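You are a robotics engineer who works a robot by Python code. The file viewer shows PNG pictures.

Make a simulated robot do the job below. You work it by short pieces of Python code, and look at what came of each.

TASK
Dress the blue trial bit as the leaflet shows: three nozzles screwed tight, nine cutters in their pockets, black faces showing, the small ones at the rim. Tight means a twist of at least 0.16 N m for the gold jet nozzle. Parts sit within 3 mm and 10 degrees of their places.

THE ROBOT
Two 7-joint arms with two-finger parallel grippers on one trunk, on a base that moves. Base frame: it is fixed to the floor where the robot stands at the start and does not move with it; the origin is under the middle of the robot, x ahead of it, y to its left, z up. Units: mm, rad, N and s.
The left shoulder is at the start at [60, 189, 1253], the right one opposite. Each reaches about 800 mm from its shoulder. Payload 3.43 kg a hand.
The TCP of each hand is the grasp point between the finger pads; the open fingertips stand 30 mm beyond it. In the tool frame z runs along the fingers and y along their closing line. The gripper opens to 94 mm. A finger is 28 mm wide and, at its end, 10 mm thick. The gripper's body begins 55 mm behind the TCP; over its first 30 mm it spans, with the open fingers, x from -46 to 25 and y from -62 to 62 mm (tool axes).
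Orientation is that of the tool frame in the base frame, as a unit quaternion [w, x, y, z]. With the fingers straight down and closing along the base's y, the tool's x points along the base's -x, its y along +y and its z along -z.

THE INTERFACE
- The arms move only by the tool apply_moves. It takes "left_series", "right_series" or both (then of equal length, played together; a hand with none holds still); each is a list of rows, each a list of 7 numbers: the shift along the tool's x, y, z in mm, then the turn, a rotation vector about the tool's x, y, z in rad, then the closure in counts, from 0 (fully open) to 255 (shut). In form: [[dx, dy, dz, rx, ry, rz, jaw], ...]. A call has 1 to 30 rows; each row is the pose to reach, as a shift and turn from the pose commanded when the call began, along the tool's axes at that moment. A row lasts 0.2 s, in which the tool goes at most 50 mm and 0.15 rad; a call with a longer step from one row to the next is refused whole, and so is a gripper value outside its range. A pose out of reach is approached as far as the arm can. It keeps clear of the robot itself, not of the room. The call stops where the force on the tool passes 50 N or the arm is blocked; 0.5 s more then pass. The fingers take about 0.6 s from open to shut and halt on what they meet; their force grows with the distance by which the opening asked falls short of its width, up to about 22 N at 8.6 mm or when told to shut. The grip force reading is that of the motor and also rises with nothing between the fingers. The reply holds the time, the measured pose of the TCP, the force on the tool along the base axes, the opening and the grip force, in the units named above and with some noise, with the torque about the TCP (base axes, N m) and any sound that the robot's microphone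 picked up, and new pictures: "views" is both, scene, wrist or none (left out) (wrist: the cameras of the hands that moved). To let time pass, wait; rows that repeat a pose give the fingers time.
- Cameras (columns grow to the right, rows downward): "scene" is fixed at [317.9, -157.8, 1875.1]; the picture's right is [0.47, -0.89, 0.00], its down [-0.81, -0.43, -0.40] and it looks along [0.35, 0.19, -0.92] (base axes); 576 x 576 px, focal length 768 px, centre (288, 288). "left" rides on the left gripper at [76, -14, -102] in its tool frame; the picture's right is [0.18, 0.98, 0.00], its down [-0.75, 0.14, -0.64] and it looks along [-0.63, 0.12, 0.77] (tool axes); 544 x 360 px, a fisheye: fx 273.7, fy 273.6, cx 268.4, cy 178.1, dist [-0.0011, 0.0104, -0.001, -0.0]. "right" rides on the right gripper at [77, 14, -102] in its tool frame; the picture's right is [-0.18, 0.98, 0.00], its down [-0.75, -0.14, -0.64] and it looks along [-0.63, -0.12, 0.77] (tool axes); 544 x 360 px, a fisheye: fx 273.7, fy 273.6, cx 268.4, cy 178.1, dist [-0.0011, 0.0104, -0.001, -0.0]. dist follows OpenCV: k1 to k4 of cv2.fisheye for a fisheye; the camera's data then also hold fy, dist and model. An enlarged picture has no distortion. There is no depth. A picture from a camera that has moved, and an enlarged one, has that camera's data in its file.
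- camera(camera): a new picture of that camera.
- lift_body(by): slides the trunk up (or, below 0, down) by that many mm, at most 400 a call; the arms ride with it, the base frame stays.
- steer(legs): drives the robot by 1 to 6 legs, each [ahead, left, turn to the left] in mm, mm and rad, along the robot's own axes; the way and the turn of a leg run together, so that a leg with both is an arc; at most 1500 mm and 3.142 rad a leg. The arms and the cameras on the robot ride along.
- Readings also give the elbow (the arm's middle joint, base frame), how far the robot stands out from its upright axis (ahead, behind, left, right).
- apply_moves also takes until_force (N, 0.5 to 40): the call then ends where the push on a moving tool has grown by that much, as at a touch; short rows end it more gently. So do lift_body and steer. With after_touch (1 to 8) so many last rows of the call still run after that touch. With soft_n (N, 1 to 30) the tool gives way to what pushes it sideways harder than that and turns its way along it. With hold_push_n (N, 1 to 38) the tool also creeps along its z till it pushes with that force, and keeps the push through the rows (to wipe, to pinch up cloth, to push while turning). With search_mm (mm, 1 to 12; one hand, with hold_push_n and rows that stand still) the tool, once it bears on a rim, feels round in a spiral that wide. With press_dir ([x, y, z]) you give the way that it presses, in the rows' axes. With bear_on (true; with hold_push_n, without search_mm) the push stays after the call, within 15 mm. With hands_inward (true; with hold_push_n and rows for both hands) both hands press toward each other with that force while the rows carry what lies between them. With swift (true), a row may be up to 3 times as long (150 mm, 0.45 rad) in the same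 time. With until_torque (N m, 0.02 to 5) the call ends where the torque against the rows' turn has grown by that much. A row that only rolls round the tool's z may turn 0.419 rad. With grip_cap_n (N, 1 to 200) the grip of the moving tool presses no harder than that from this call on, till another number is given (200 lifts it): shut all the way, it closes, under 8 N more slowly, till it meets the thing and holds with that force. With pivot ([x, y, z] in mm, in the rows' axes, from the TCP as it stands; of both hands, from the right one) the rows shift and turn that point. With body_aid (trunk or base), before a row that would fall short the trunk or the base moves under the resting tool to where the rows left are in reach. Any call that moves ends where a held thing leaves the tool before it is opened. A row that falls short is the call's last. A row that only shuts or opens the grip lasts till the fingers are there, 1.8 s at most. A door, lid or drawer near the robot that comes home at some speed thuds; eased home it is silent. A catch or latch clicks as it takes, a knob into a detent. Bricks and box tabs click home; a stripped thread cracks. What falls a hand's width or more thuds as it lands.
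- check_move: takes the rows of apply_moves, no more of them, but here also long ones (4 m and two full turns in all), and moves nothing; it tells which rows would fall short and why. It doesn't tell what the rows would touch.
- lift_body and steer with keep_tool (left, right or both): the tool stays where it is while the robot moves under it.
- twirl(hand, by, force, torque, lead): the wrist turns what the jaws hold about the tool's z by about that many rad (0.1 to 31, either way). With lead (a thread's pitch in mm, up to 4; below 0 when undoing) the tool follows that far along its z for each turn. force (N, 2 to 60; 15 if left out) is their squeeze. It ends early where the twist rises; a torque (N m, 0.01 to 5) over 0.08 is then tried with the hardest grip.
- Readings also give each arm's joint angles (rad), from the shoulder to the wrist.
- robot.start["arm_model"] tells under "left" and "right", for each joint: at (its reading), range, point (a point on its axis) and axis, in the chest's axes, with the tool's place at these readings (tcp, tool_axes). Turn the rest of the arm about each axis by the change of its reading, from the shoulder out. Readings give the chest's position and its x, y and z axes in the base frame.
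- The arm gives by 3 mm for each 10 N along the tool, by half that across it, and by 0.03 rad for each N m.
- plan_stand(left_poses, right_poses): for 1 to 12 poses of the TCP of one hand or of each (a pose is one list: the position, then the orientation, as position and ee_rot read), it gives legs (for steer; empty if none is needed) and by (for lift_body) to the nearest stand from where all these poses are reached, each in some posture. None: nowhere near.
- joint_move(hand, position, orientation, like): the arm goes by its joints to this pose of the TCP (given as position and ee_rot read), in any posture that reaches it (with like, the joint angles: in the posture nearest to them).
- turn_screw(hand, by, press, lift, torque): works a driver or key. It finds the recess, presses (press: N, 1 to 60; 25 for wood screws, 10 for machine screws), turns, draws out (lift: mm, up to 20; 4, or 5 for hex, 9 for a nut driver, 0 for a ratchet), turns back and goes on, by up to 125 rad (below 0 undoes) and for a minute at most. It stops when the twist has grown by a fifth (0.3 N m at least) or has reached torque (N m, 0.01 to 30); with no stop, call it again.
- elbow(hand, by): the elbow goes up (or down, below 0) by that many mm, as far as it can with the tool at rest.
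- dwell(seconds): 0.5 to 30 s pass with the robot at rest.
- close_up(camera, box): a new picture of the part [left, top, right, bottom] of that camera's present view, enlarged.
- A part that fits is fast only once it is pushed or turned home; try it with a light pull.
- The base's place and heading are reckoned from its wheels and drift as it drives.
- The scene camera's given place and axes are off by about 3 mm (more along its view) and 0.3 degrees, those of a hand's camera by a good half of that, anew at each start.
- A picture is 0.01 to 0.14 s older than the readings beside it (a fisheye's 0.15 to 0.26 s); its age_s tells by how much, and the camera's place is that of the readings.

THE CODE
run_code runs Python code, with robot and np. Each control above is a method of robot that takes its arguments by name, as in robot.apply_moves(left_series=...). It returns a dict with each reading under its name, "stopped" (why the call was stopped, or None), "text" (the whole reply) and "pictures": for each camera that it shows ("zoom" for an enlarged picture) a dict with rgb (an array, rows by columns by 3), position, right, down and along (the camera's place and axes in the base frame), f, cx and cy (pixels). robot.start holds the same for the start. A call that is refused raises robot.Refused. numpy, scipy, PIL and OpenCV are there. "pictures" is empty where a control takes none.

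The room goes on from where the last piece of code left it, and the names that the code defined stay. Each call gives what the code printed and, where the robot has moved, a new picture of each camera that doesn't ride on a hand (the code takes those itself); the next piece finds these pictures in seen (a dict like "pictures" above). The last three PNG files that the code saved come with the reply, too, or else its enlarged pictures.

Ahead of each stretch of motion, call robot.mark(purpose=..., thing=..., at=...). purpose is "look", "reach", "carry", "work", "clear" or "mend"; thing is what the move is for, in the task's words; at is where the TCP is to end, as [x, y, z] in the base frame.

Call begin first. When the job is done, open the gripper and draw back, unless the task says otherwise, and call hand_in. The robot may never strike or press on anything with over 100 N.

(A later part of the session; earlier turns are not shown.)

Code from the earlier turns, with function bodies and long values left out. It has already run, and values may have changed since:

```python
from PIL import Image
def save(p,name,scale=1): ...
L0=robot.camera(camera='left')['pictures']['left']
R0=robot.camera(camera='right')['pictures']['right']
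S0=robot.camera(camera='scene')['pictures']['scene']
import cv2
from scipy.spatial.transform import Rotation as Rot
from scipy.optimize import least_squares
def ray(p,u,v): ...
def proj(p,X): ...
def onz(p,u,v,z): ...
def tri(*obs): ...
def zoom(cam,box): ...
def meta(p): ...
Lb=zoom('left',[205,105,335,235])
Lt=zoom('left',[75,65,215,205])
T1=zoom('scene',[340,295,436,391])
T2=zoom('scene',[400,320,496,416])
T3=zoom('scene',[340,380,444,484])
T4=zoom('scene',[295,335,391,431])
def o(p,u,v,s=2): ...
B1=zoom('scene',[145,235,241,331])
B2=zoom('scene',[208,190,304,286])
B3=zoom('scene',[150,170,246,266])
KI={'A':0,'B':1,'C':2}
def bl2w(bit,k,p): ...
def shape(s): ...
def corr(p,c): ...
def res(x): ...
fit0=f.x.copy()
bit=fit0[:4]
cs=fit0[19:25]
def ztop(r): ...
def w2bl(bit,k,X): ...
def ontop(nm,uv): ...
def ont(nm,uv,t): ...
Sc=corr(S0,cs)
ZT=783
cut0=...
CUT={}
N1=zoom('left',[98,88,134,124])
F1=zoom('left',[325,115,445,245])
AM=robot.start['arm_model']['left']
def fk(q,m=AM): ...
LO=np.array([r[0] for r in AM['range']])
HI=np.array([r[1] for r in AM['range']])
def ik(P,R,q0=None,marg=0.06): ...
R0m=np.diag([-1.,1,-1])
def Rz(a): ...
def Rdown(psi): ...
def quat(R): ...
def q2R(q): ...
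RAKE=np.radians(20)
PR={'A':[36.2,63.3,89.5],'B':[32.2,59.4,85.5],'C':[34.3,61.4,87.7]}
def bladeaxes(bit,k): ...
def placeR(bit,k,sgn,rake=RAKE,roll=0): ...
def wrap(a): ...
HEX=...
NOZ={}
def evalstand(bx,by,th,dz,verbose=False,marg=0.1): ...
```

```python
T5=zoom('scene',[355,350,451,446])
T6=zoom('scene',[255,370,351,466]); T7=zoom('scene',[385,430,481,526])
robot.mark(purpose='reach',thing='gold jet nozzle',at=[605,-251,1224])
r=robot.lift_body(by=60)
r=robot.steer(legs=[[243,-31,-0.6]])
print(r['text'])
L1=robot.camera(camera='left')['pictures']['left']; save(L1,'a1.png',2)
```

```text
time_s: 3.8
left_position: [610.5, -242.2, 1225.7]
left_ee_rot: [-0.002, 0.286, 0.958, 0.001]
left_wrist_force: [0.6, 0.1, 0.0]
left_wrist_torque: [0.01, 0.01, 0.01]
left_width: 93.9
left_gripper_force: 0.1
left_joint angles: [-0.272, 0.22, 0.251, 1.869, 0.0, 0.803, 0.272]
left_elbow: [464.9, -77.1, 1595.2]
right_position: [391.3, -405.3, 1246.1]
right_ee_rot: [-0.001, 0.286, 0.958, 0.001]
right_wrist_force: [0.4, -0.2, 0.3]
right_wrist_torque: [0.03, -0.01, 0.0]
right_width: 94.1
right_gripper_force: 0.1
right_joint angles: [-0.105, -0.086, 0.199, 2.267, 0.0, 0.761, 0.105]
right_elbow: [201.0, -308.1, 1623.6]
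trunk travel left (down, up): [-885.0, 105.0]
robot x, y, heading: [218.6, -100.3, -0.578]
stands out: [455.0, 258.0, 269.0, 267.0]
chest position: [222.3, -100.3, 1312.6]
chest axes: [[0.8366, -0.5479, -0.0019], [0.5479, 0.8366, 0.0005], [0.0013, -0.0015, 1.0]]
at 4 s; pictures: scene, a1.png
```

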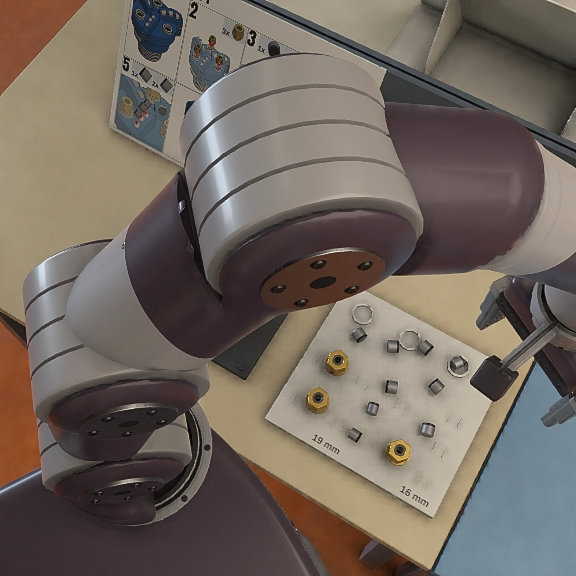

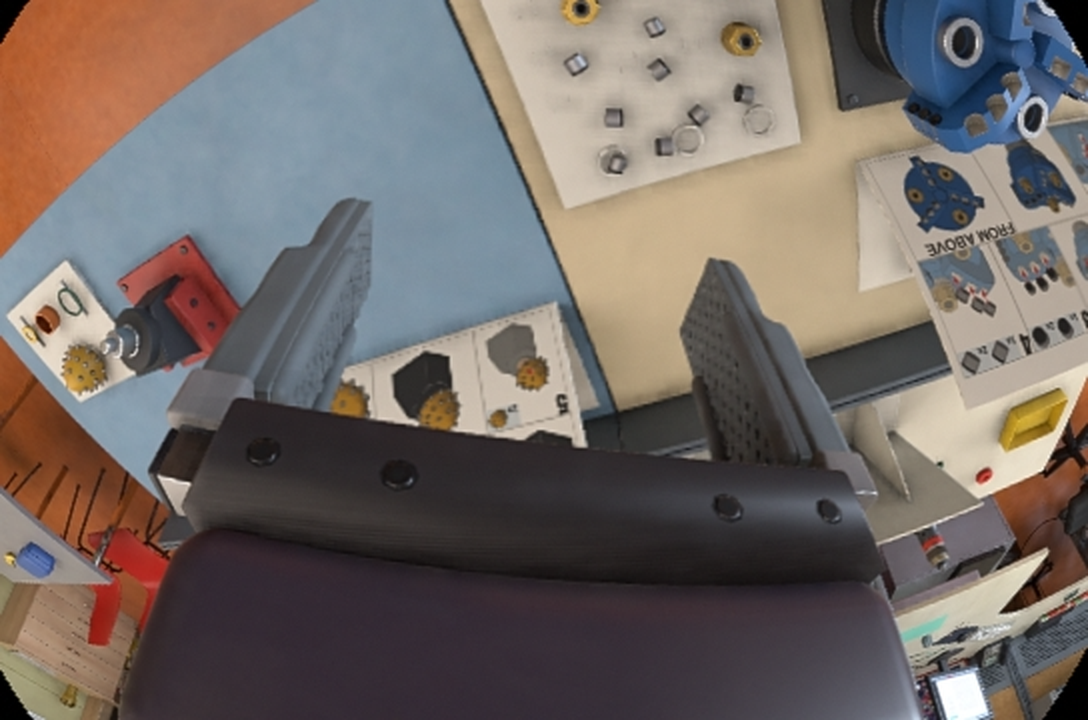

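```python
def pose(r,h='left'): return np.array(r[h+'_position'],float), q2R(r[h+'_ee_rot'])
rr=[robot.camera(camera='left') for _ in range(6)]
print(rr[0].keys())
for x in rr:
    p=x['pictures']['left']; print(x.get('left_position'),x.get('left_ee_rot'),p['position'].tolist(),p['along'].tolist())
L1t=zoom('left',[265,0,405,110]); L1b=zoom('left',[435,0,544,90]); S1f=zoom('scene',[466,270,576,436])
save(L1t,'a1.png',2);save(L1b,'a2.png',2);save(S1f,'a3.png',2)
print(L1t['rgb'].shape,L1b['rgb'].shape,S1f['rgb'].shape)
```

```text
dict_keys(['stopped', 'text', 'taken', 'pictures'])
None None [537.1, -212.5, 1326.5] [0.5903, -0.2458, -0.7689]
None None [537.1, -212.5, 1326.5] [0.5903, -0.2458, -0.7689]
None None [537.1, -212.5, 1326.5] [0.5903, -0.2458, -0.7689]
None None [537.1, -212.5, 1326.5] [0.5903, -0.2458, -0.7689]
None None [537.1, -212.5, 1326.5] [0.5903, -0.2458, -0.7689]
None None [537.1, -212.5, 1326.5] [0.5903, -0.2458, -0.7689]
(544, 544, 3) (544, 544, 3) (576, 576, 3)
at 4 s; pictures: a1.png, a2.png, a3.png
```

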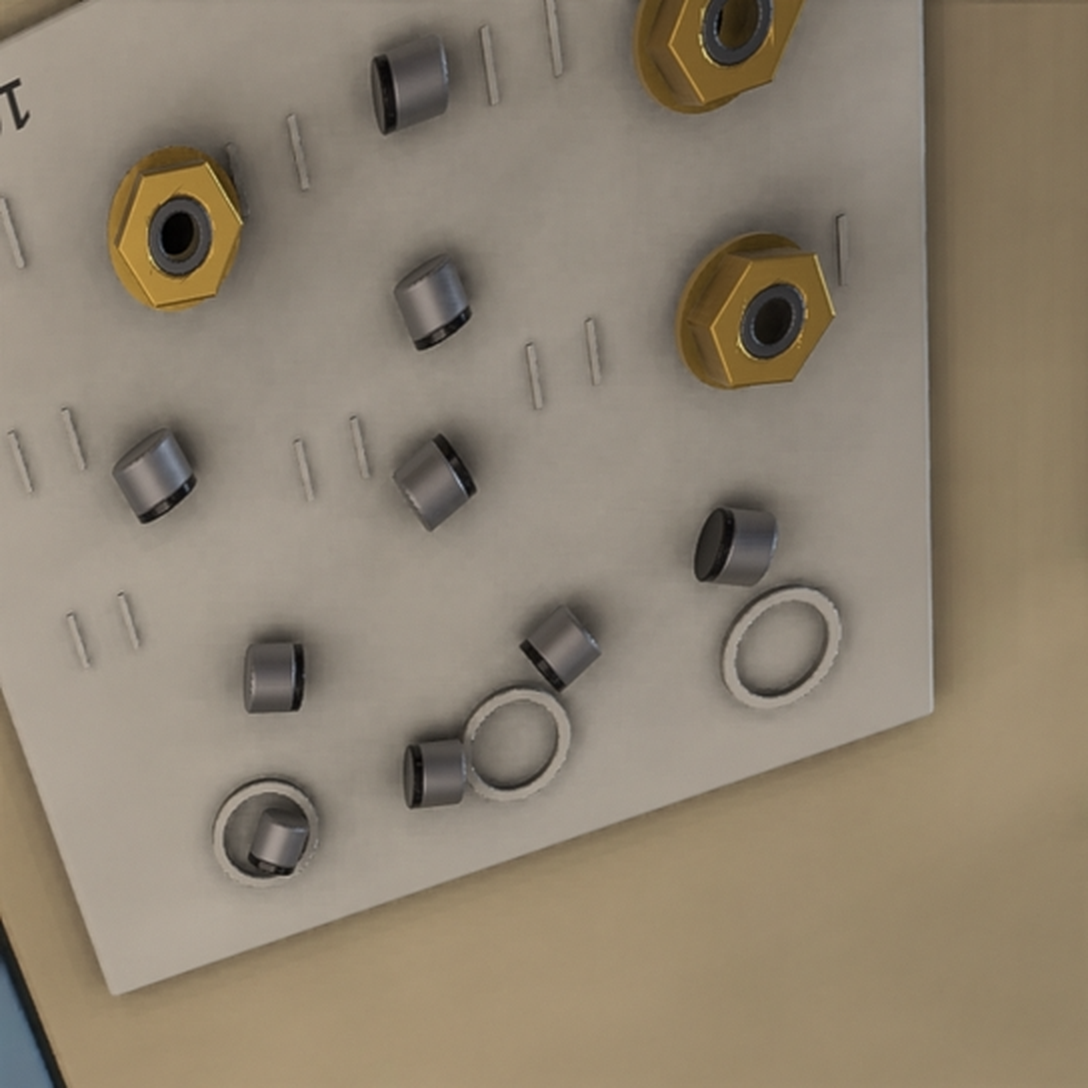

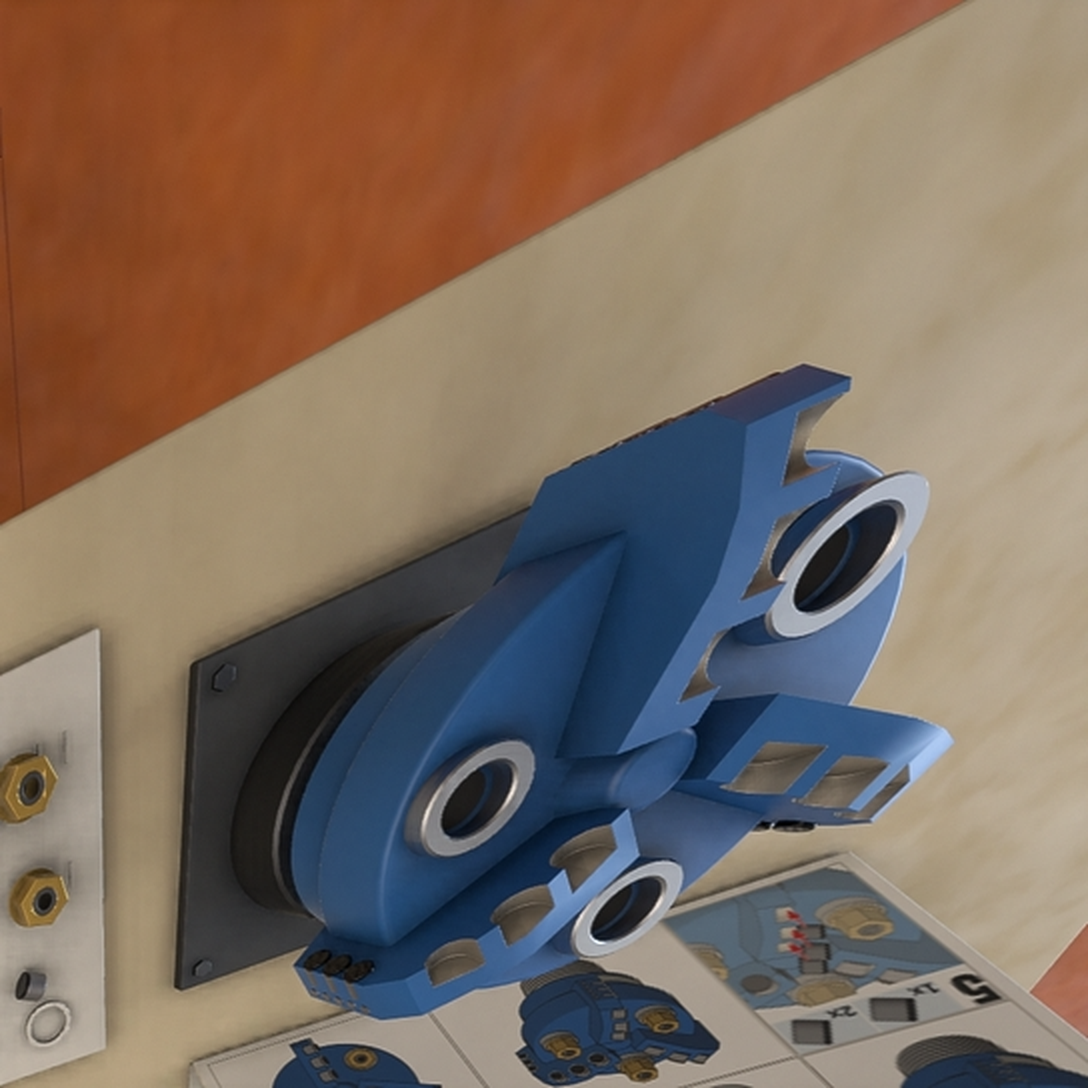

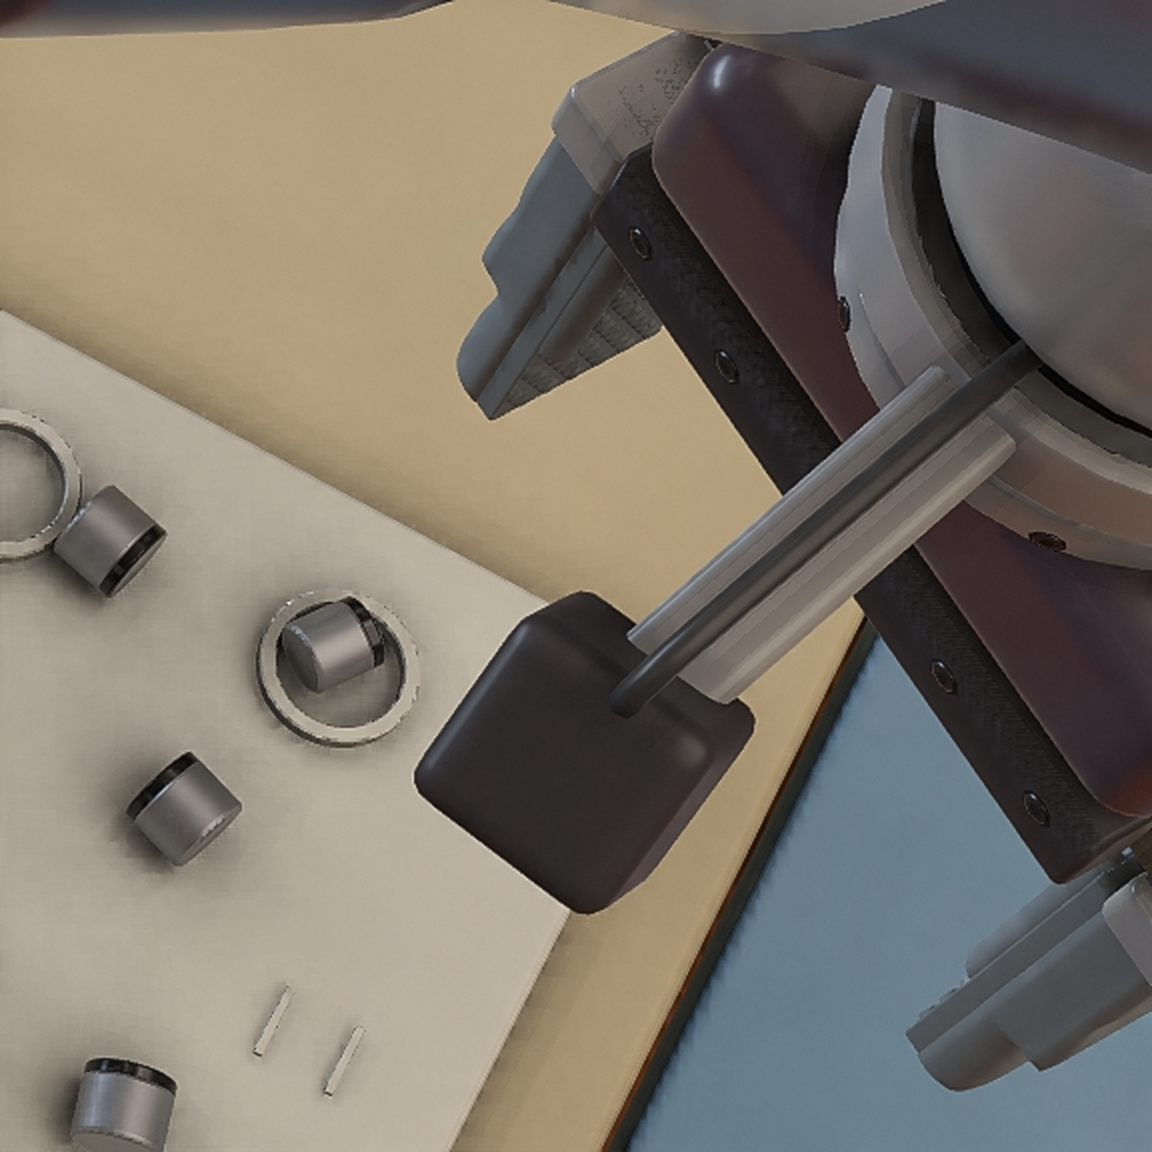

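```python
from scipy.ndimage import gaussian_filter, map_coordinates
PRM={'bit':fit0[:4].copy(),'shape':np.array([0,-26.0,15.2,14.26,100.4,16.34,62.4,26.3,80.2,24.0,108.5,-0.1]),
 'port':np.array([47.87,43.14,19.6,13.6]),
 'pr':np.array([36.2,63.3,89.5,32.2,59.4,85.5,34.3,61.4,87.7]),
 'pz':np.array([8.9,14.9,11.5,7.87,14.63,12.94,8.4,14.8,12.2]), # lip bottom height at t=0
 'pd':np.array([8.93,8.93,9.59]),'pw':np.array([9.9,8.4]),'rake':np.array([RAKE]),
 'zt':np.array([783.]),'nh':np.array([39.,27.0]),'cl':np.array([16.,2.6]),
 'cs':cs.copy(),'he':np.zeros(6),'odo':np.zeros(3)}
SMALL=(4,7,8)
for k in CUT: PRM['c%d'%k]=np.array([CUT[k][0][0],CUT[k][0][1],CUT[k][1]])
for k in NOZ: PRM['n%d'%k]=np.array([NOZ[k][0][0],NOZ[k][0][1],NOZ[k][1]])
def seg(a,b,n=5):
    a=np.array(a,float);b=np.array(b,float);s=(np.arange(n)+0.75)/(n+0.5)
    return a+s[:,None]*(b-a),np.tile((b-a)/np.linalg.norm(b-a),(n,1))
def arc(c,e1,e2,r,angs):
    a=np.asarray(angs)[:,None]; return np.array(c)+r*(np.cos(a)*e1+np.sin(a)*e2), -np.sin(a)*e1+np.cos(a)*e2
EX,EY,EZ=np.eye(3)
def ztopP(P,r):
    s=P['shape']; return np.interp(r,s[[2,6,8,4,10]],s[[3,7,9,5,11]])
def blade_edges(P,k,skip=()):
    s=P['shape']; tf,tb=0,s[1]; rk=P['rake'][0]; E=[]
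    rs=s[[2,6,8,4,10]];zs=s[[3,7,9,5,11]]
    for i,n in zip(range(4),(8,4,4,3)): E.append(seg((rs[i],tb,zs[i]),(rs[i+1],tb,zs[i+1]),n))
    E.append(seg((rs[0],tf,zs[0]),(rs[0],tb,zs[0]),6)); E.append(seg((rs[3],tf,zs[3]),(rs[3],tb,zs[3]),6))
    E.append(seg((rs[3],tf,zs[3]),(rs[4],tf,zs[4]),3))
    last=rs[0]
    for j in range(3):
        rc=P['pr'][3*k+j]; w=P['pw'][int(j==2)]; z0=P['pz'][3*k+j]; d=P['pd'][j]
        zb=z0-d*np.tan(rk)
        tback=lambda r: -d-(ztopP(P,r)-zb)*np.tan(rk)
        E.append(seg((last,0,ztopP(P,last)),(rc-w,0,ztopP(P,rc-w)),2)); last=rc+w
        if (k,j) in skip: continue
        for r in (rc-w,rc+w): E.append(seg((r,-1,ztopP(P,r)),(r,tback(r),ztopP(P,r)),4))
        for a,b in ((-1,-.4),(-.3,.3),(.4,1)):
            r0,r1=rc+a*w,rc+b*w; E.append(seg((r0,tback(r0),ztopP(P,r0)),(r1,tback(r1),ztopP(P,r1)),2))
        an=np.radians([-150,-130,-110,-90,-70,-50,-30])
        E.append(arc((rc,0,z0+w/np.cos(rk)),EX,EZ/np.cos(rk),w,an))
    X=np.vstack([e[0] for e in E]);T=np.vstack([e[1] for e in E])
    return bl2w(P['bit'],k,X), bl2w(P['bit'],k,T)-P['bit'][:3]
def port_edges(P,k):
    c=bl2w(P['bit'],k,[P['port'][0],P['port'][1],0]); a=np.arange(20)*np.pi/10
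    E=[arc(c,EX,EY,P['port'][2],a),arc(c,EX,EY,P['port'][3],a)]
    return np.vstack([e[0] for e in E]),np.vstack([e[1] for e in E])
def hex_edges(c,a,af,R=np.eye(3)):
    V=[np.array(c)+R@(af/np.sqrt(3)*np.array([np.cos(a+i*np.pi/3),np.sin(a+i*np.pi/3),0])) for i in range(7)]
    E=[seg(V[i],V[i+1],5) for i in range(6)]
    return np.vstack([e[0] for e in E]),np.vstack([e[1] for e in E])
def cyl_edges(c,ax,D,L,band,cam):
    v=cam-c; vp=v-(v@ax)*ax; dist=np.linalg.norm(vp); e1=vp/dist; e2=np.cross(ax,e1); r=D/2; ph=np.arccos(r/dist); E=[]
    for sg in(1,-1):
        off=r*(np.cos(ph)*e1+sg*np.sin(ph)*e2); E.append(seg(c+off-ax*(L/2-1.2),c+off+ax*(L/2-0.8),6))
    E.append(arc(c+ax*(L/2-band),e1,e2,r,np.radians(np.linspace(-72,72,11))))
    near=np.radians(np.linspace(-70,70,9)); fv=v@ax
    # outline at the front end and at the back end
    E.append(arc(c+ax*(L/2-0.15),e1,e2,r-0.15,near+(np.pi if fv>L/2 else 0)))
    E.append(arc(c-ax*(L/2-0.25),e1,e2,r-0.45,near+(np.pi if -fv>L/2 else 0)))
    return np.vstack([e[0] for e in E]),np.vstack([e[1] for e in E])
def cutD(k): return 16. if k in SMALL else 19.
def cutpose(P,k):
    x,y,a=P['c%d'%k]; return np.array([x,y,P['zt'][0]+cutD(k)/2]),np.array([np.cos(a),np.sin(a),0])
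def edges(P,item,cam):
    t,k=item[0],item[1]
    if t=='b': return blade_edges(P,k,item[2] if len(item)>2 else ())
    if t=='p': return port_edges(P,k)
    if t=='n': x,y,a=P['n%d'%k]; return hex_edges((x,y,P['zt'][0]+P['nh'][0]),a,P['nh'][1])
    if t=='c': c,ax=cutpose(P,k); return cyl_edges(c,ax,cutD(k),P['cl'][0],P['cl'][1],cam)
    if t=='f': return item[2](P,cam)
def camof(P,v):
    p=v['pic']; q={k:p[k] for k in p if k!='rgb'}
    if v['kind']=='scene': return corr(q,P['cs'])
    Rc=np.array([p['right'],p['down'],p['along']]).T; U,_,Vt=np.linalg.svd(Rc); Rc=U@Vt
    pos=np.array(p['position'])+Rc@P['he'][:3]; Rc=Rc@Rot.from_rotvec(P['he'][3:]).as_matrix()
    if v.get('old'):
        Q=Rz(P['odo'][2]); pos=Q@pos+[P['odo'][0],P['odo'][1],0]; Rc=Q@Rc
    if v.get('adj'):
        c=P[v['adj']]; pos=pos+c[:3]; Rc=Rot.from_rotvec(c[3:]).as_matrix()@Rc
    q['position']=pos;q['right'],q['down'],q['along']=Rc.T; return q
def overlay(P,v,name,s=2,matches=False):
    im=cv2.resize(np.ascontiguousarray(v['pic']['rgb']).astype(np.uint8),None,fx=s,fy=s,interpolation=cv2.INTER_CUBIC); q=camof(P,v)
    for it in v['items']:
        X,T=edges(P,it,q['position']); ok=visible(P,v,q,X,it)
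        for u,o_ in zip(proj(q,X)*s,ok):
            if o_ and np.all(np.abs(u)<5000): cv2.circle(im,(int(round((u[0]-.5)*8)),int(round((u[1]-.5)*8))),14,(255,0,0),-1,cv2.LINE_AA,3)
    Image.fromarray(im).save(name)
def box_hs(c,R,lo,hi):
    N=np.vstack([R.T,-R.T]); d=np.r_[R.T@c+hi,-(R.T@c+lo)]; return N,d
def blade_hs(P,k):
    s=P['shape'];er,et=bladeaxes(P['bit'],k);o_=P['bit'][:3];N=[et,-et,-er,er];d=[0,-s[1],-s[2],s[10]]
    rs=s[[2,6,8,4,10]];zs=s[[3,7,9,5,11]]
    for i in range(4):
        n=np.array([-(zs[i+1]-zs[i]),rs[i+1]-rs[i]]);n/=np.linalg.norm(n);N.append(n[0]*er+n[1]*EZ);d.append(n@[rs[i],zs[i]])
    N.append(-EZ);d.append(60)
    N=np.array(N);return N,np.array(d)+N@o_-0.4
def prism_hs(c,ax,r,lo,hi,n=12):
    e1=np.cross(ax,EX if abs(ax[0])<.9 else EY);e1/=np.linalg.norm(e1);e2=np.cross(ax,e1)
    N=np.array([np.cos(a)*e1+np.sin(a)*e2 for a in np.arange(n)*2*np.pi/n]+[ax,-ax]);return N,np.r_[[r]*n,hi,-lo]+N@c
def hits(cam,X,hs):
    N,d=hs; a=d-N@cam; b=(X-cam)@N.T
    with np.errstate(divide='ignore',invalid='ignore'): t=a/b
    t0=np.max(np.where(b<0,t,0),1); t1=np.min(np.where(b>0,t,1),1)
    return t0<np.minimum(t1,1)
MOUNT_P=np.array([76.5,-14.,-102.]); _Rm=np.array([[0.1845,0.9828,0.],[-0.7544,0.1416,-0.641],[-0.63,0.1183,0.7675]]).T
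U,_,Vt=np.linalg.svd(_Rm); MOUNT_R=U@Vt
def toolof(p):
    Rc=np.array([p['right'],p['down'],p['along']]).T; U,_,Vt=np.linalg.svd(Rc); R=(U@Vt)@MOUNT_R.T
    return np.array(p['position'])-R@MOUNT_P,R
def visible(P,v,q,X,it):
    cam=q['position']; u=proj(q,X); h,w=v['pic']['rgb'].shape[:2]
    ok=(u[:,0]>6)&(u[:,0]<w-6)&(u[:,1]>6)&(u[:,1]<h-6)&((X-cam)@q['along']>0)
    H=[blade_hs(P,k) for k in range(3)]+list(v.get('occ',[]))
    if v['kind']=='hand':
        c,R=toolof(v['pic']); w2=v.get('w',94)/2
        H.append(box_hs(c,R,[-48,-66,-95],[21,66,-53]))
        for sg in(1,-1):
            ys=sorted([sg*(w2-0.7),sg*(w2+11.5)]);H.append(box_hs(c,R,[-15,ys[0],0],[15,ys[1],31]))
            ys=sorted([sg*(w2-2),sg*(w2+19)]);H.append(box_hs(c,R,[-15,ys[0],-60],[15,ys[1],10]))
    for hs in H: ok&=~hits(cam,X,hs)
    return ok
def match(P,v,rad):
    if 'g' not in v: v['g']=np.stack([gaussian_filter(v['pic']['rgb'][...,c].astype(float),v.get('sig',0.8)) for c in range(3)])
    q=camof(P,v); v['m']=[]
    for it in v['items']:
        X,T=edges(P,it,q['position']); ok=visible(P,v,q,X,it); u=proj(q,X); t=proj(q,X+T*0.1)-u; t/=np.linalg.norm(t,axis=1)[:,None]+1e-12; n=np.c_[-t[:,1],t[:,0]]
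        s=np.arange(-rad-1,rad+1.01,0.25); prof=0
        for k in(-1.5,0,1.5):
            pts=u[:,None,:]+s[None,:,None]*n[:,None,:]+k*t[:,None,:]-0.5
            prof=prof+np.stack([map_coordinates(v['g'][c],[pts[...,1],pts[...,0]],order=1,mode='nearest') for c in range(3)])/3
        g=np.sqrt(((prof[...,6:]-prof[...,:-6])**2).sum(0))/1.5; sc=s[3:-3]
        gw=g*np.exp(-0.5*(sc/(rad*0.9))**2); i=gw.argmax(1)
        i=np.array([max(a-3,0)+g[j,max(a-3,0):a+4].argmax() for j,a in enumerate(i)])
        gm=g[np.arange(len(i)),i]; ok&=(gm>2.5)&(i>0)&(i<len(sc)-1)
        v['m'].append((it,np.where(ok)[0],(u+sc[i][:,None]*n)[ok],n[ok]))
def fit(P,views,free,pri={},rads=(6,3,2),extra=None,verbose=True):
    keys=list(free); sizes=[len(P[k]) for k in keys]
    def un(x):
        Q=dict(P);i=0
        for k,n in zip(keys,sizes): Q[k]=x[i:i+n];i+=n
        return Q
    x=np.concatenate([P[k] for k in keys]).astype(float); xs=x.copy()
    def vres(Q,v):
        q=camof(Q,v); r=[np.zeros(0)]
        for it,idx,u,n in v['m']:
            if len(idx): r.append(((proj(q,edges(Q,it,q['position'])[0][idx])-u)*n).sum(1))
        for fn,uv in v.get('pts',[]): r.append(proj(q,fn(Q))-np.array(uv))
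        return np.concatenate(r)
    def rs(x):
        Q=un(x); r=np.concatenate([vres(Q,v)*v.get('wt',1) for v in views]); r=np.sign(r)*np.sqrt(np.log1p((r/0.7)**2))*0.7
        pr=[(Q[k]-m)/s for k,(m,s) in pri.items() if k in keys]+[(x-xs)*1e-3]
        if extra: pr.append(extra(Q))
        return np.concatenate([r]+pr)
    for rad in rads:
        for v in views: match(un(x),v,rad)
        s=least_squares(rs,x,x_scale='jac',max_nfev=12); x=s.x
    Q=un(x)
    try: sd=np.sqrt(np.diag(np.linalg.inv(s.jac.T@s.jac)))
    except Exception: sd=x*0
    Q['_sd']={k:sd[a:a+n] for k,a,n in zip(keys,np.cumsum([0]+sizes),sizes)}
    if verbose:
        print('fit', [(len(vres(Q,v)),round(float(np.median(np.abs(vres(Q,v)))),2) if len(vres(Q,v)) else None) for v in views])
    return Q
def V(pic,kind,items,**k): return dict(pic=pic,kind=kind,items=items,**k)
BITI=[('b',0),('b',1),('b',2),('p',0),('p',1),('p',2)]
vB=[V(B1,'scene',[('b',0),('p',0)]),V(B2,'scene',[('b',1),('p',1),('p',2)]),V(B3,'scene',[('b',2),('p',2)])]
vLb=V(Lb,'hand',[('b',0),('p',0),('p',1)],old=True)
import time;t0=time.time()
P1=fit(PRM,vB,['shape','port','pr','pz','pd','pw','rake'],pri={'shape':(PRM['shape'],1.),'rake':(PRM['rake'],0.03)},rads=(5,3))
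for k in ['shape','port','pr','pz','pd','pw']: print(k,P1[k])
print(np.degrees(P1['rake']),time.time()-t0)
overlay(P1,vB[1],'a1.png')
vT=[V(T1,'scene',[('c',1),('c',2),('c',3)]),V(T2,'scene',[('c',4),('c',5)]),V(T3,'scene',[('c',7),('c',8),('c',9),('n',3)]),V(T4,'scene',[('n',1),('n',2)]),V(T5,'scene',[('c',6)])]
P1=fit(P1,vT,['c%d'%k for k in range(1,10)]+['n1','n2','n3','cl'],rads=(5,3))
print(P1['cl']); overlay(P1,vT[2],'a2.png')
vL1t=V(L1t,'hand',[('c',k) for k in range(1,10)]+[('n',1),('n',3)]); vL1b=V(L1b,'hand',BITI)
overlay(P1,vL1t,'a3.png')
```

```text
fit [(117, 0.26), (172, 0.24), (116, 0.23)]
shape [  0.   -26.06  15.12  14.22 100.58  16.2   62.16  26.13  80.41  24.15 108.63  -0.03]
port [47.89 43.08 19.57 14.04]
pr [36.27 63.39 89.46 32.12 59.28 85.43 34.29 61.43 87.66]
pz [ 9.86 16.32 12.46  7.44 14.31 12.59  7.86 14.93 11.88]
pd [8.99 9.05 9.56]
pw [9.88 8.4 ]
[19.84] 8.825385093688965
fit [(122, 0.25), (79, 0.26), (153, 0.24), (60, 0.24), (39, 0.33)]
[16.17  2.92]
at 4 s; pictures: a1.png, a2.png, a3.png
```

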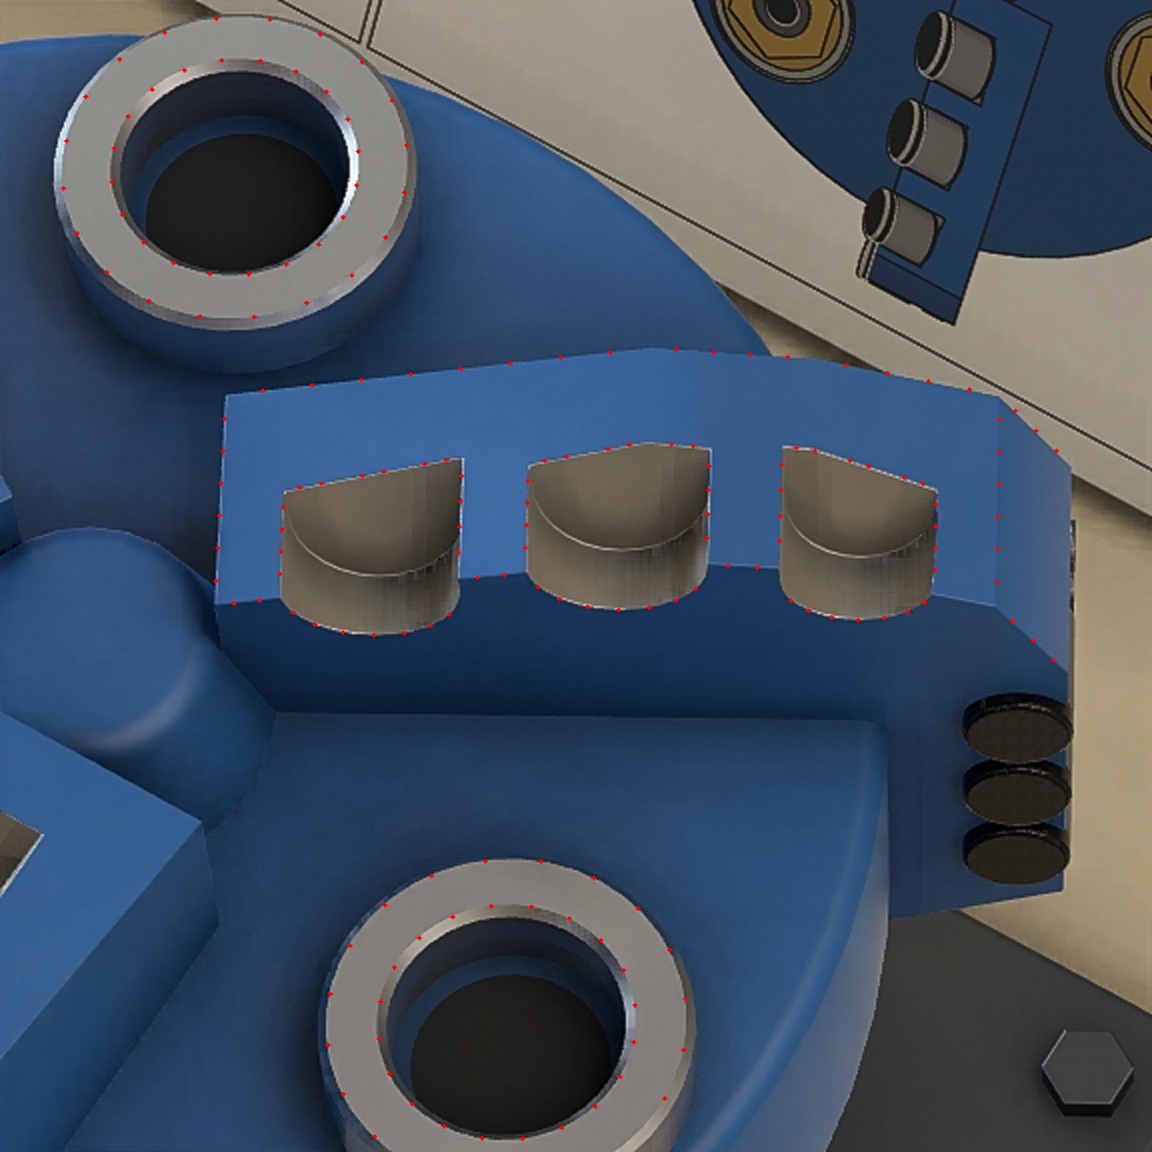

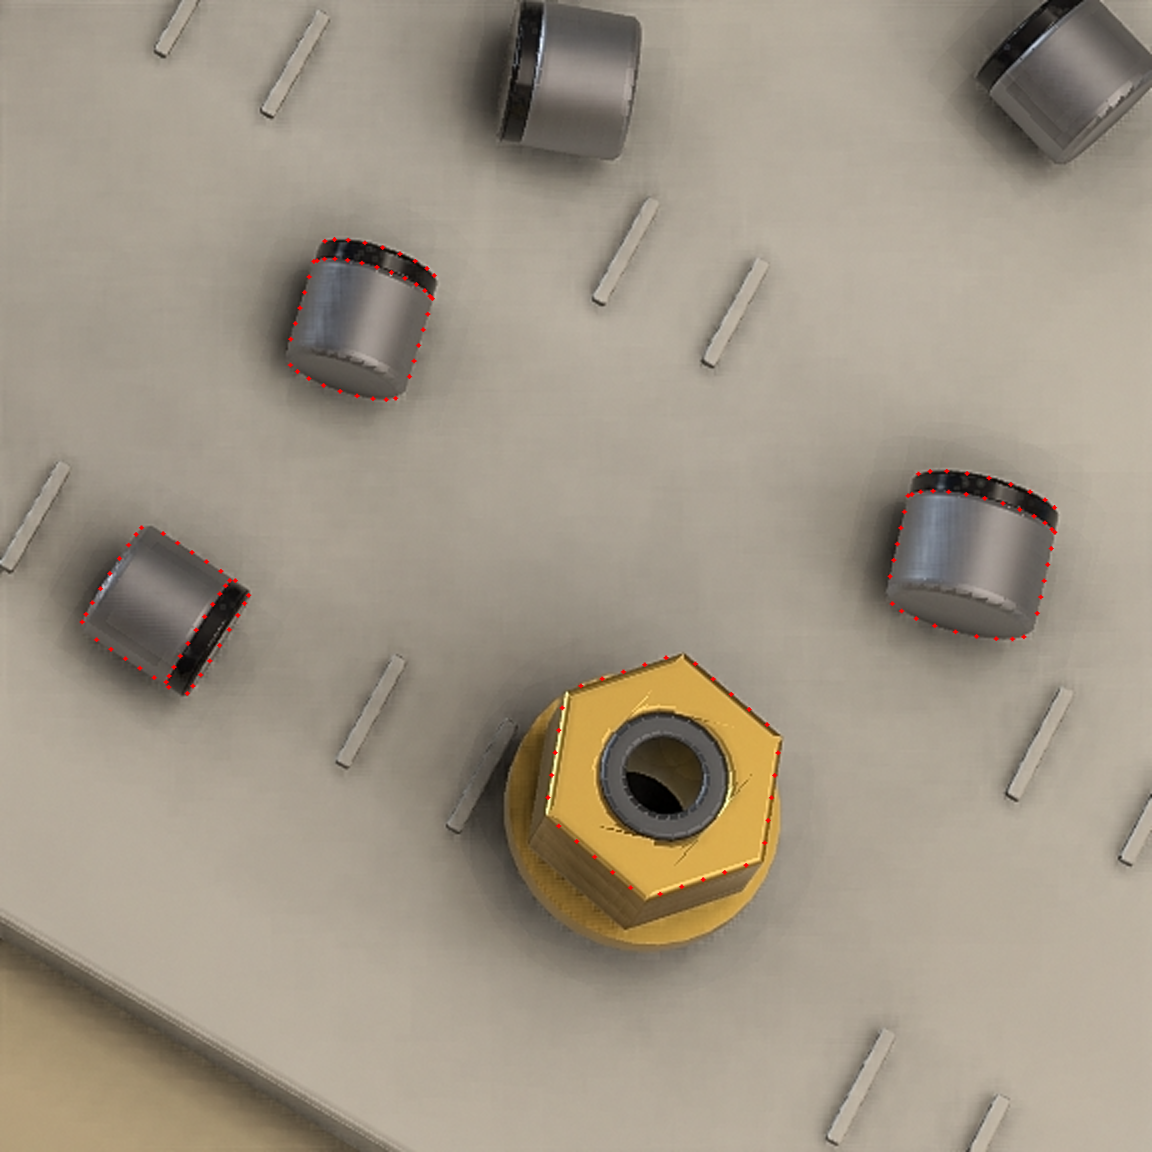

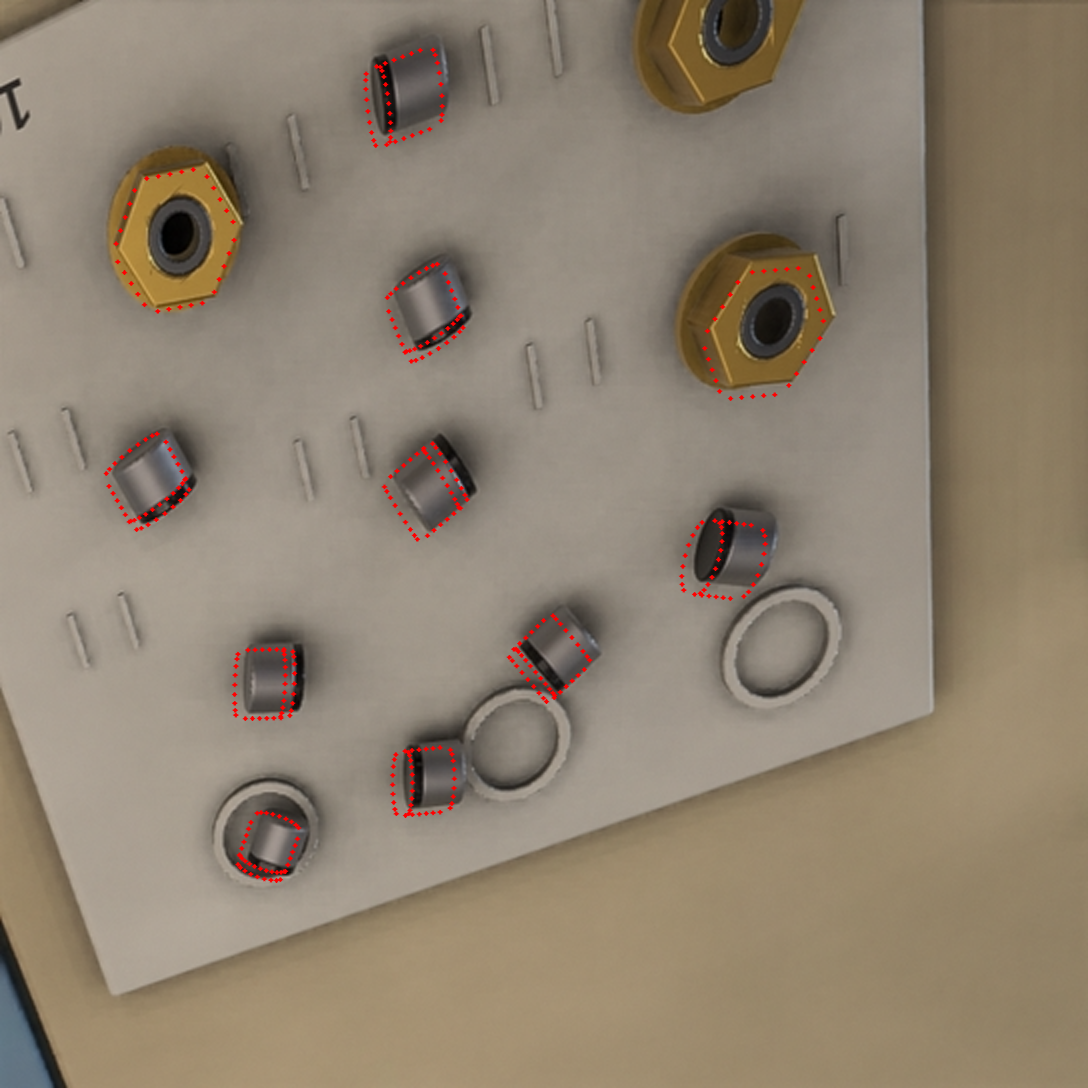

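```python
def tp(pic,l):
    c,R=toolof(pic); return lambda Q: c+R@(np.array(l)*Q['fg'])
P1['fg']=np.array([14.,47.,30.])
nz=lambda k:(lambda Q: np.r_[Q['n%d'%k][:2],Q['zt'][0]+Q['nh'][0]])
po=lambda k:(lambda Q: bl2w(Q['bit'],k,[Q['port'][0],Q['port'][1],0]))
cc=lambda k:(lambda Q: cutpose(Q,k)[0])
h=lambda u,v:(u/2,v/2)
# coarse, by points
cv=[V(L1t,'hand',[],pts=[(nz(1),h(772,319)),(nz(3),h(179,235)),(cc(5),h(274,676)),(cc(1),h(735,546)),(cc(3),h(434,773))]),
    V(L1b,'hand',[],pts=[(po(0),h(846,554)),(po(1),h(476,797)),(po(2),h(628,907))]),
    V(Lb,'hand',[],old=True,pts=[(po(0),h(796,863)),(po(1),h(244,893))]),
    V(N1,'hand',[],old=True,pts=[(nz(3),h(473,653))],wt=0.3)]
vF=[V(F1,'hand',[],pts=[(tp(F1,(1,1,1)),h(237,167)),(tp(F1,(-1,1,1)),h(116,440))],wt=0.5),V(Lt,'hand',[],pts=[(tp(Lt,(1,-1,1)),h(907,406)),(tp(Lt,(-1,-1,1)),h(913,660))],wt=0.5)]
PRI={'cs':(np.zeros(6),np.array([5,5,4,.005,.005,.008])),'he':(np.zeros(6),np.array([1.7]*3+[.003]*3)),'odo':(np.zeros(3),np.array([5,5,.008])),'fg':(np.array([14,47,30.]),np.array([1,.5,.5])),'nh':(np.array([39,27.]),np.array([5,.3]))}
FREE=['cs','he','odo','bit','zt','nh','fg']+['c%d'%k for k in range(1,10)]+['n1','n2','n3']
for v in cv: v['wt']=v.get('wt',1)*0.15
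P2=fit(P1,vB+vT+cv+vF,FREE,PRI,rads=(3,3,3))
def show(P,keys):
    for k in keys:
        x=np.array(P[k]).copy(); sd=np.array(P['_sd'].get(k,x*0)).copy()
        if len(x)==6: x[3:]*=1000; sd[3:]*=1000
        if k=='bit' or (k[0] in 'cno' and len(x)==3): x[-1]=np.degrees(x[-1]); sd[-1]=np.degrees(sd[-1])
        print(k,x,'+-',sd)
show(P2,['cs','he','odo','bit','zt','nh','fg','n1'])
vN1=V(N1,'hand',[('n',3),('c',9)],old=True,sig=1.5,wt=0.5)
VIEWS=vB+vT+vF+[vL1t,vL1b,vLb,vN1]
P3=fit(P2,VIEWS,FREE+['pz','pd'],PRI,rads=(4,2.5,2))
show(P3,['cs','he','odo','bit','zt','nh','fg','n1','n2','n3','pz','pd'])
overlay(P3,vL1t,'a1.png');overlay(P3,vL1b,'a2.png')
```

```text
fit [(119, 0.25), (172, 0.24), (118, 0.24), (123, 0.26), (79, 0.26), (153, 0.23), (60, 0.17), (39, 0.26), (10, 0.62), (6, 1.61), (4, 0.45), (2, 2.25), (4, 0.53), (4, 0.38)]
cs [-1.44  2.43  0.99  1.15  0.81  7.62] +- [2.04 2.62 2.37 0.76 0.86 5.61]
he [-0.47 -0.71  0.15  0.14 -1.21  0.83] +- [0.49 0.57 1.18 2.79 2.74 2.37]
odo [-0.95  1.36  0.12] +- [2.89 3.7  0.32]
bit [674.11 147.31 962.72 177.32] +- [2.17 1.93 2.35 0.32]
zt [783.6] +- [3.04]
nh [38.64 27.01] +- [4.   0.12]
fg [13.52 47.01 29.97] +- [0.25 0.37 0.49]
n1 [653.2  -54.65  11.68] +- [2.13 1.99 0.78]
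fit [(117, 0.26), (174, 0.23), (117, 0.24), (122, 0.25), (78, 0.22), (148, 0.23), (60, 0.28), (39, 0.22), (4, 0.59), (4, 0.45), (407, 0.25), (385, 0.25), (128, 0.36), (64, 0.56)]
cs [-0.37 -0.07  0.83  2.54  1.19 10.99] +- [0.89 1.05 1.1  0.67 0.71 2.38]
he [-0.33 -0.63  0.01  0.66 -2.1   1.28] +- [0.29 0.4  1.16 0.83 1.57 1.82]
odo [-2.03 -2.34  0.47] +- [0.83 0.86 0.04]
bit [673.78 147.24 962.91 177.5 ] +- [1.09 0.4  1.07 0.14]
zt [784.73] +- [1.12]
nh [37.57 26.98] +- [0.36 0.06]
fg [13.54 47.05 29.98] +- [0.25 0.36 0.49]
n1 [653.49 -54.62  12.  ] +- [0.8  0.41 0.68]
n2 [590.38 -55.2   23.25] +- [0.8  0.4  0.72]
n3 [ 578.27 -187.87   16.23] +- [0.7  0.38 0.62]
pz [ 9.42 15.89 12.5   7.36 14.21 12.55  7.81 14.69 12.02] +- [0.46 0.47 0.44 0.19 0.2  0.2  0.4  0.41 0.42]
pd [8.96 8.98 9.61] +- [0.12 0.12 0.12]
at 4 s; pictures: a1.png, a2.png
```

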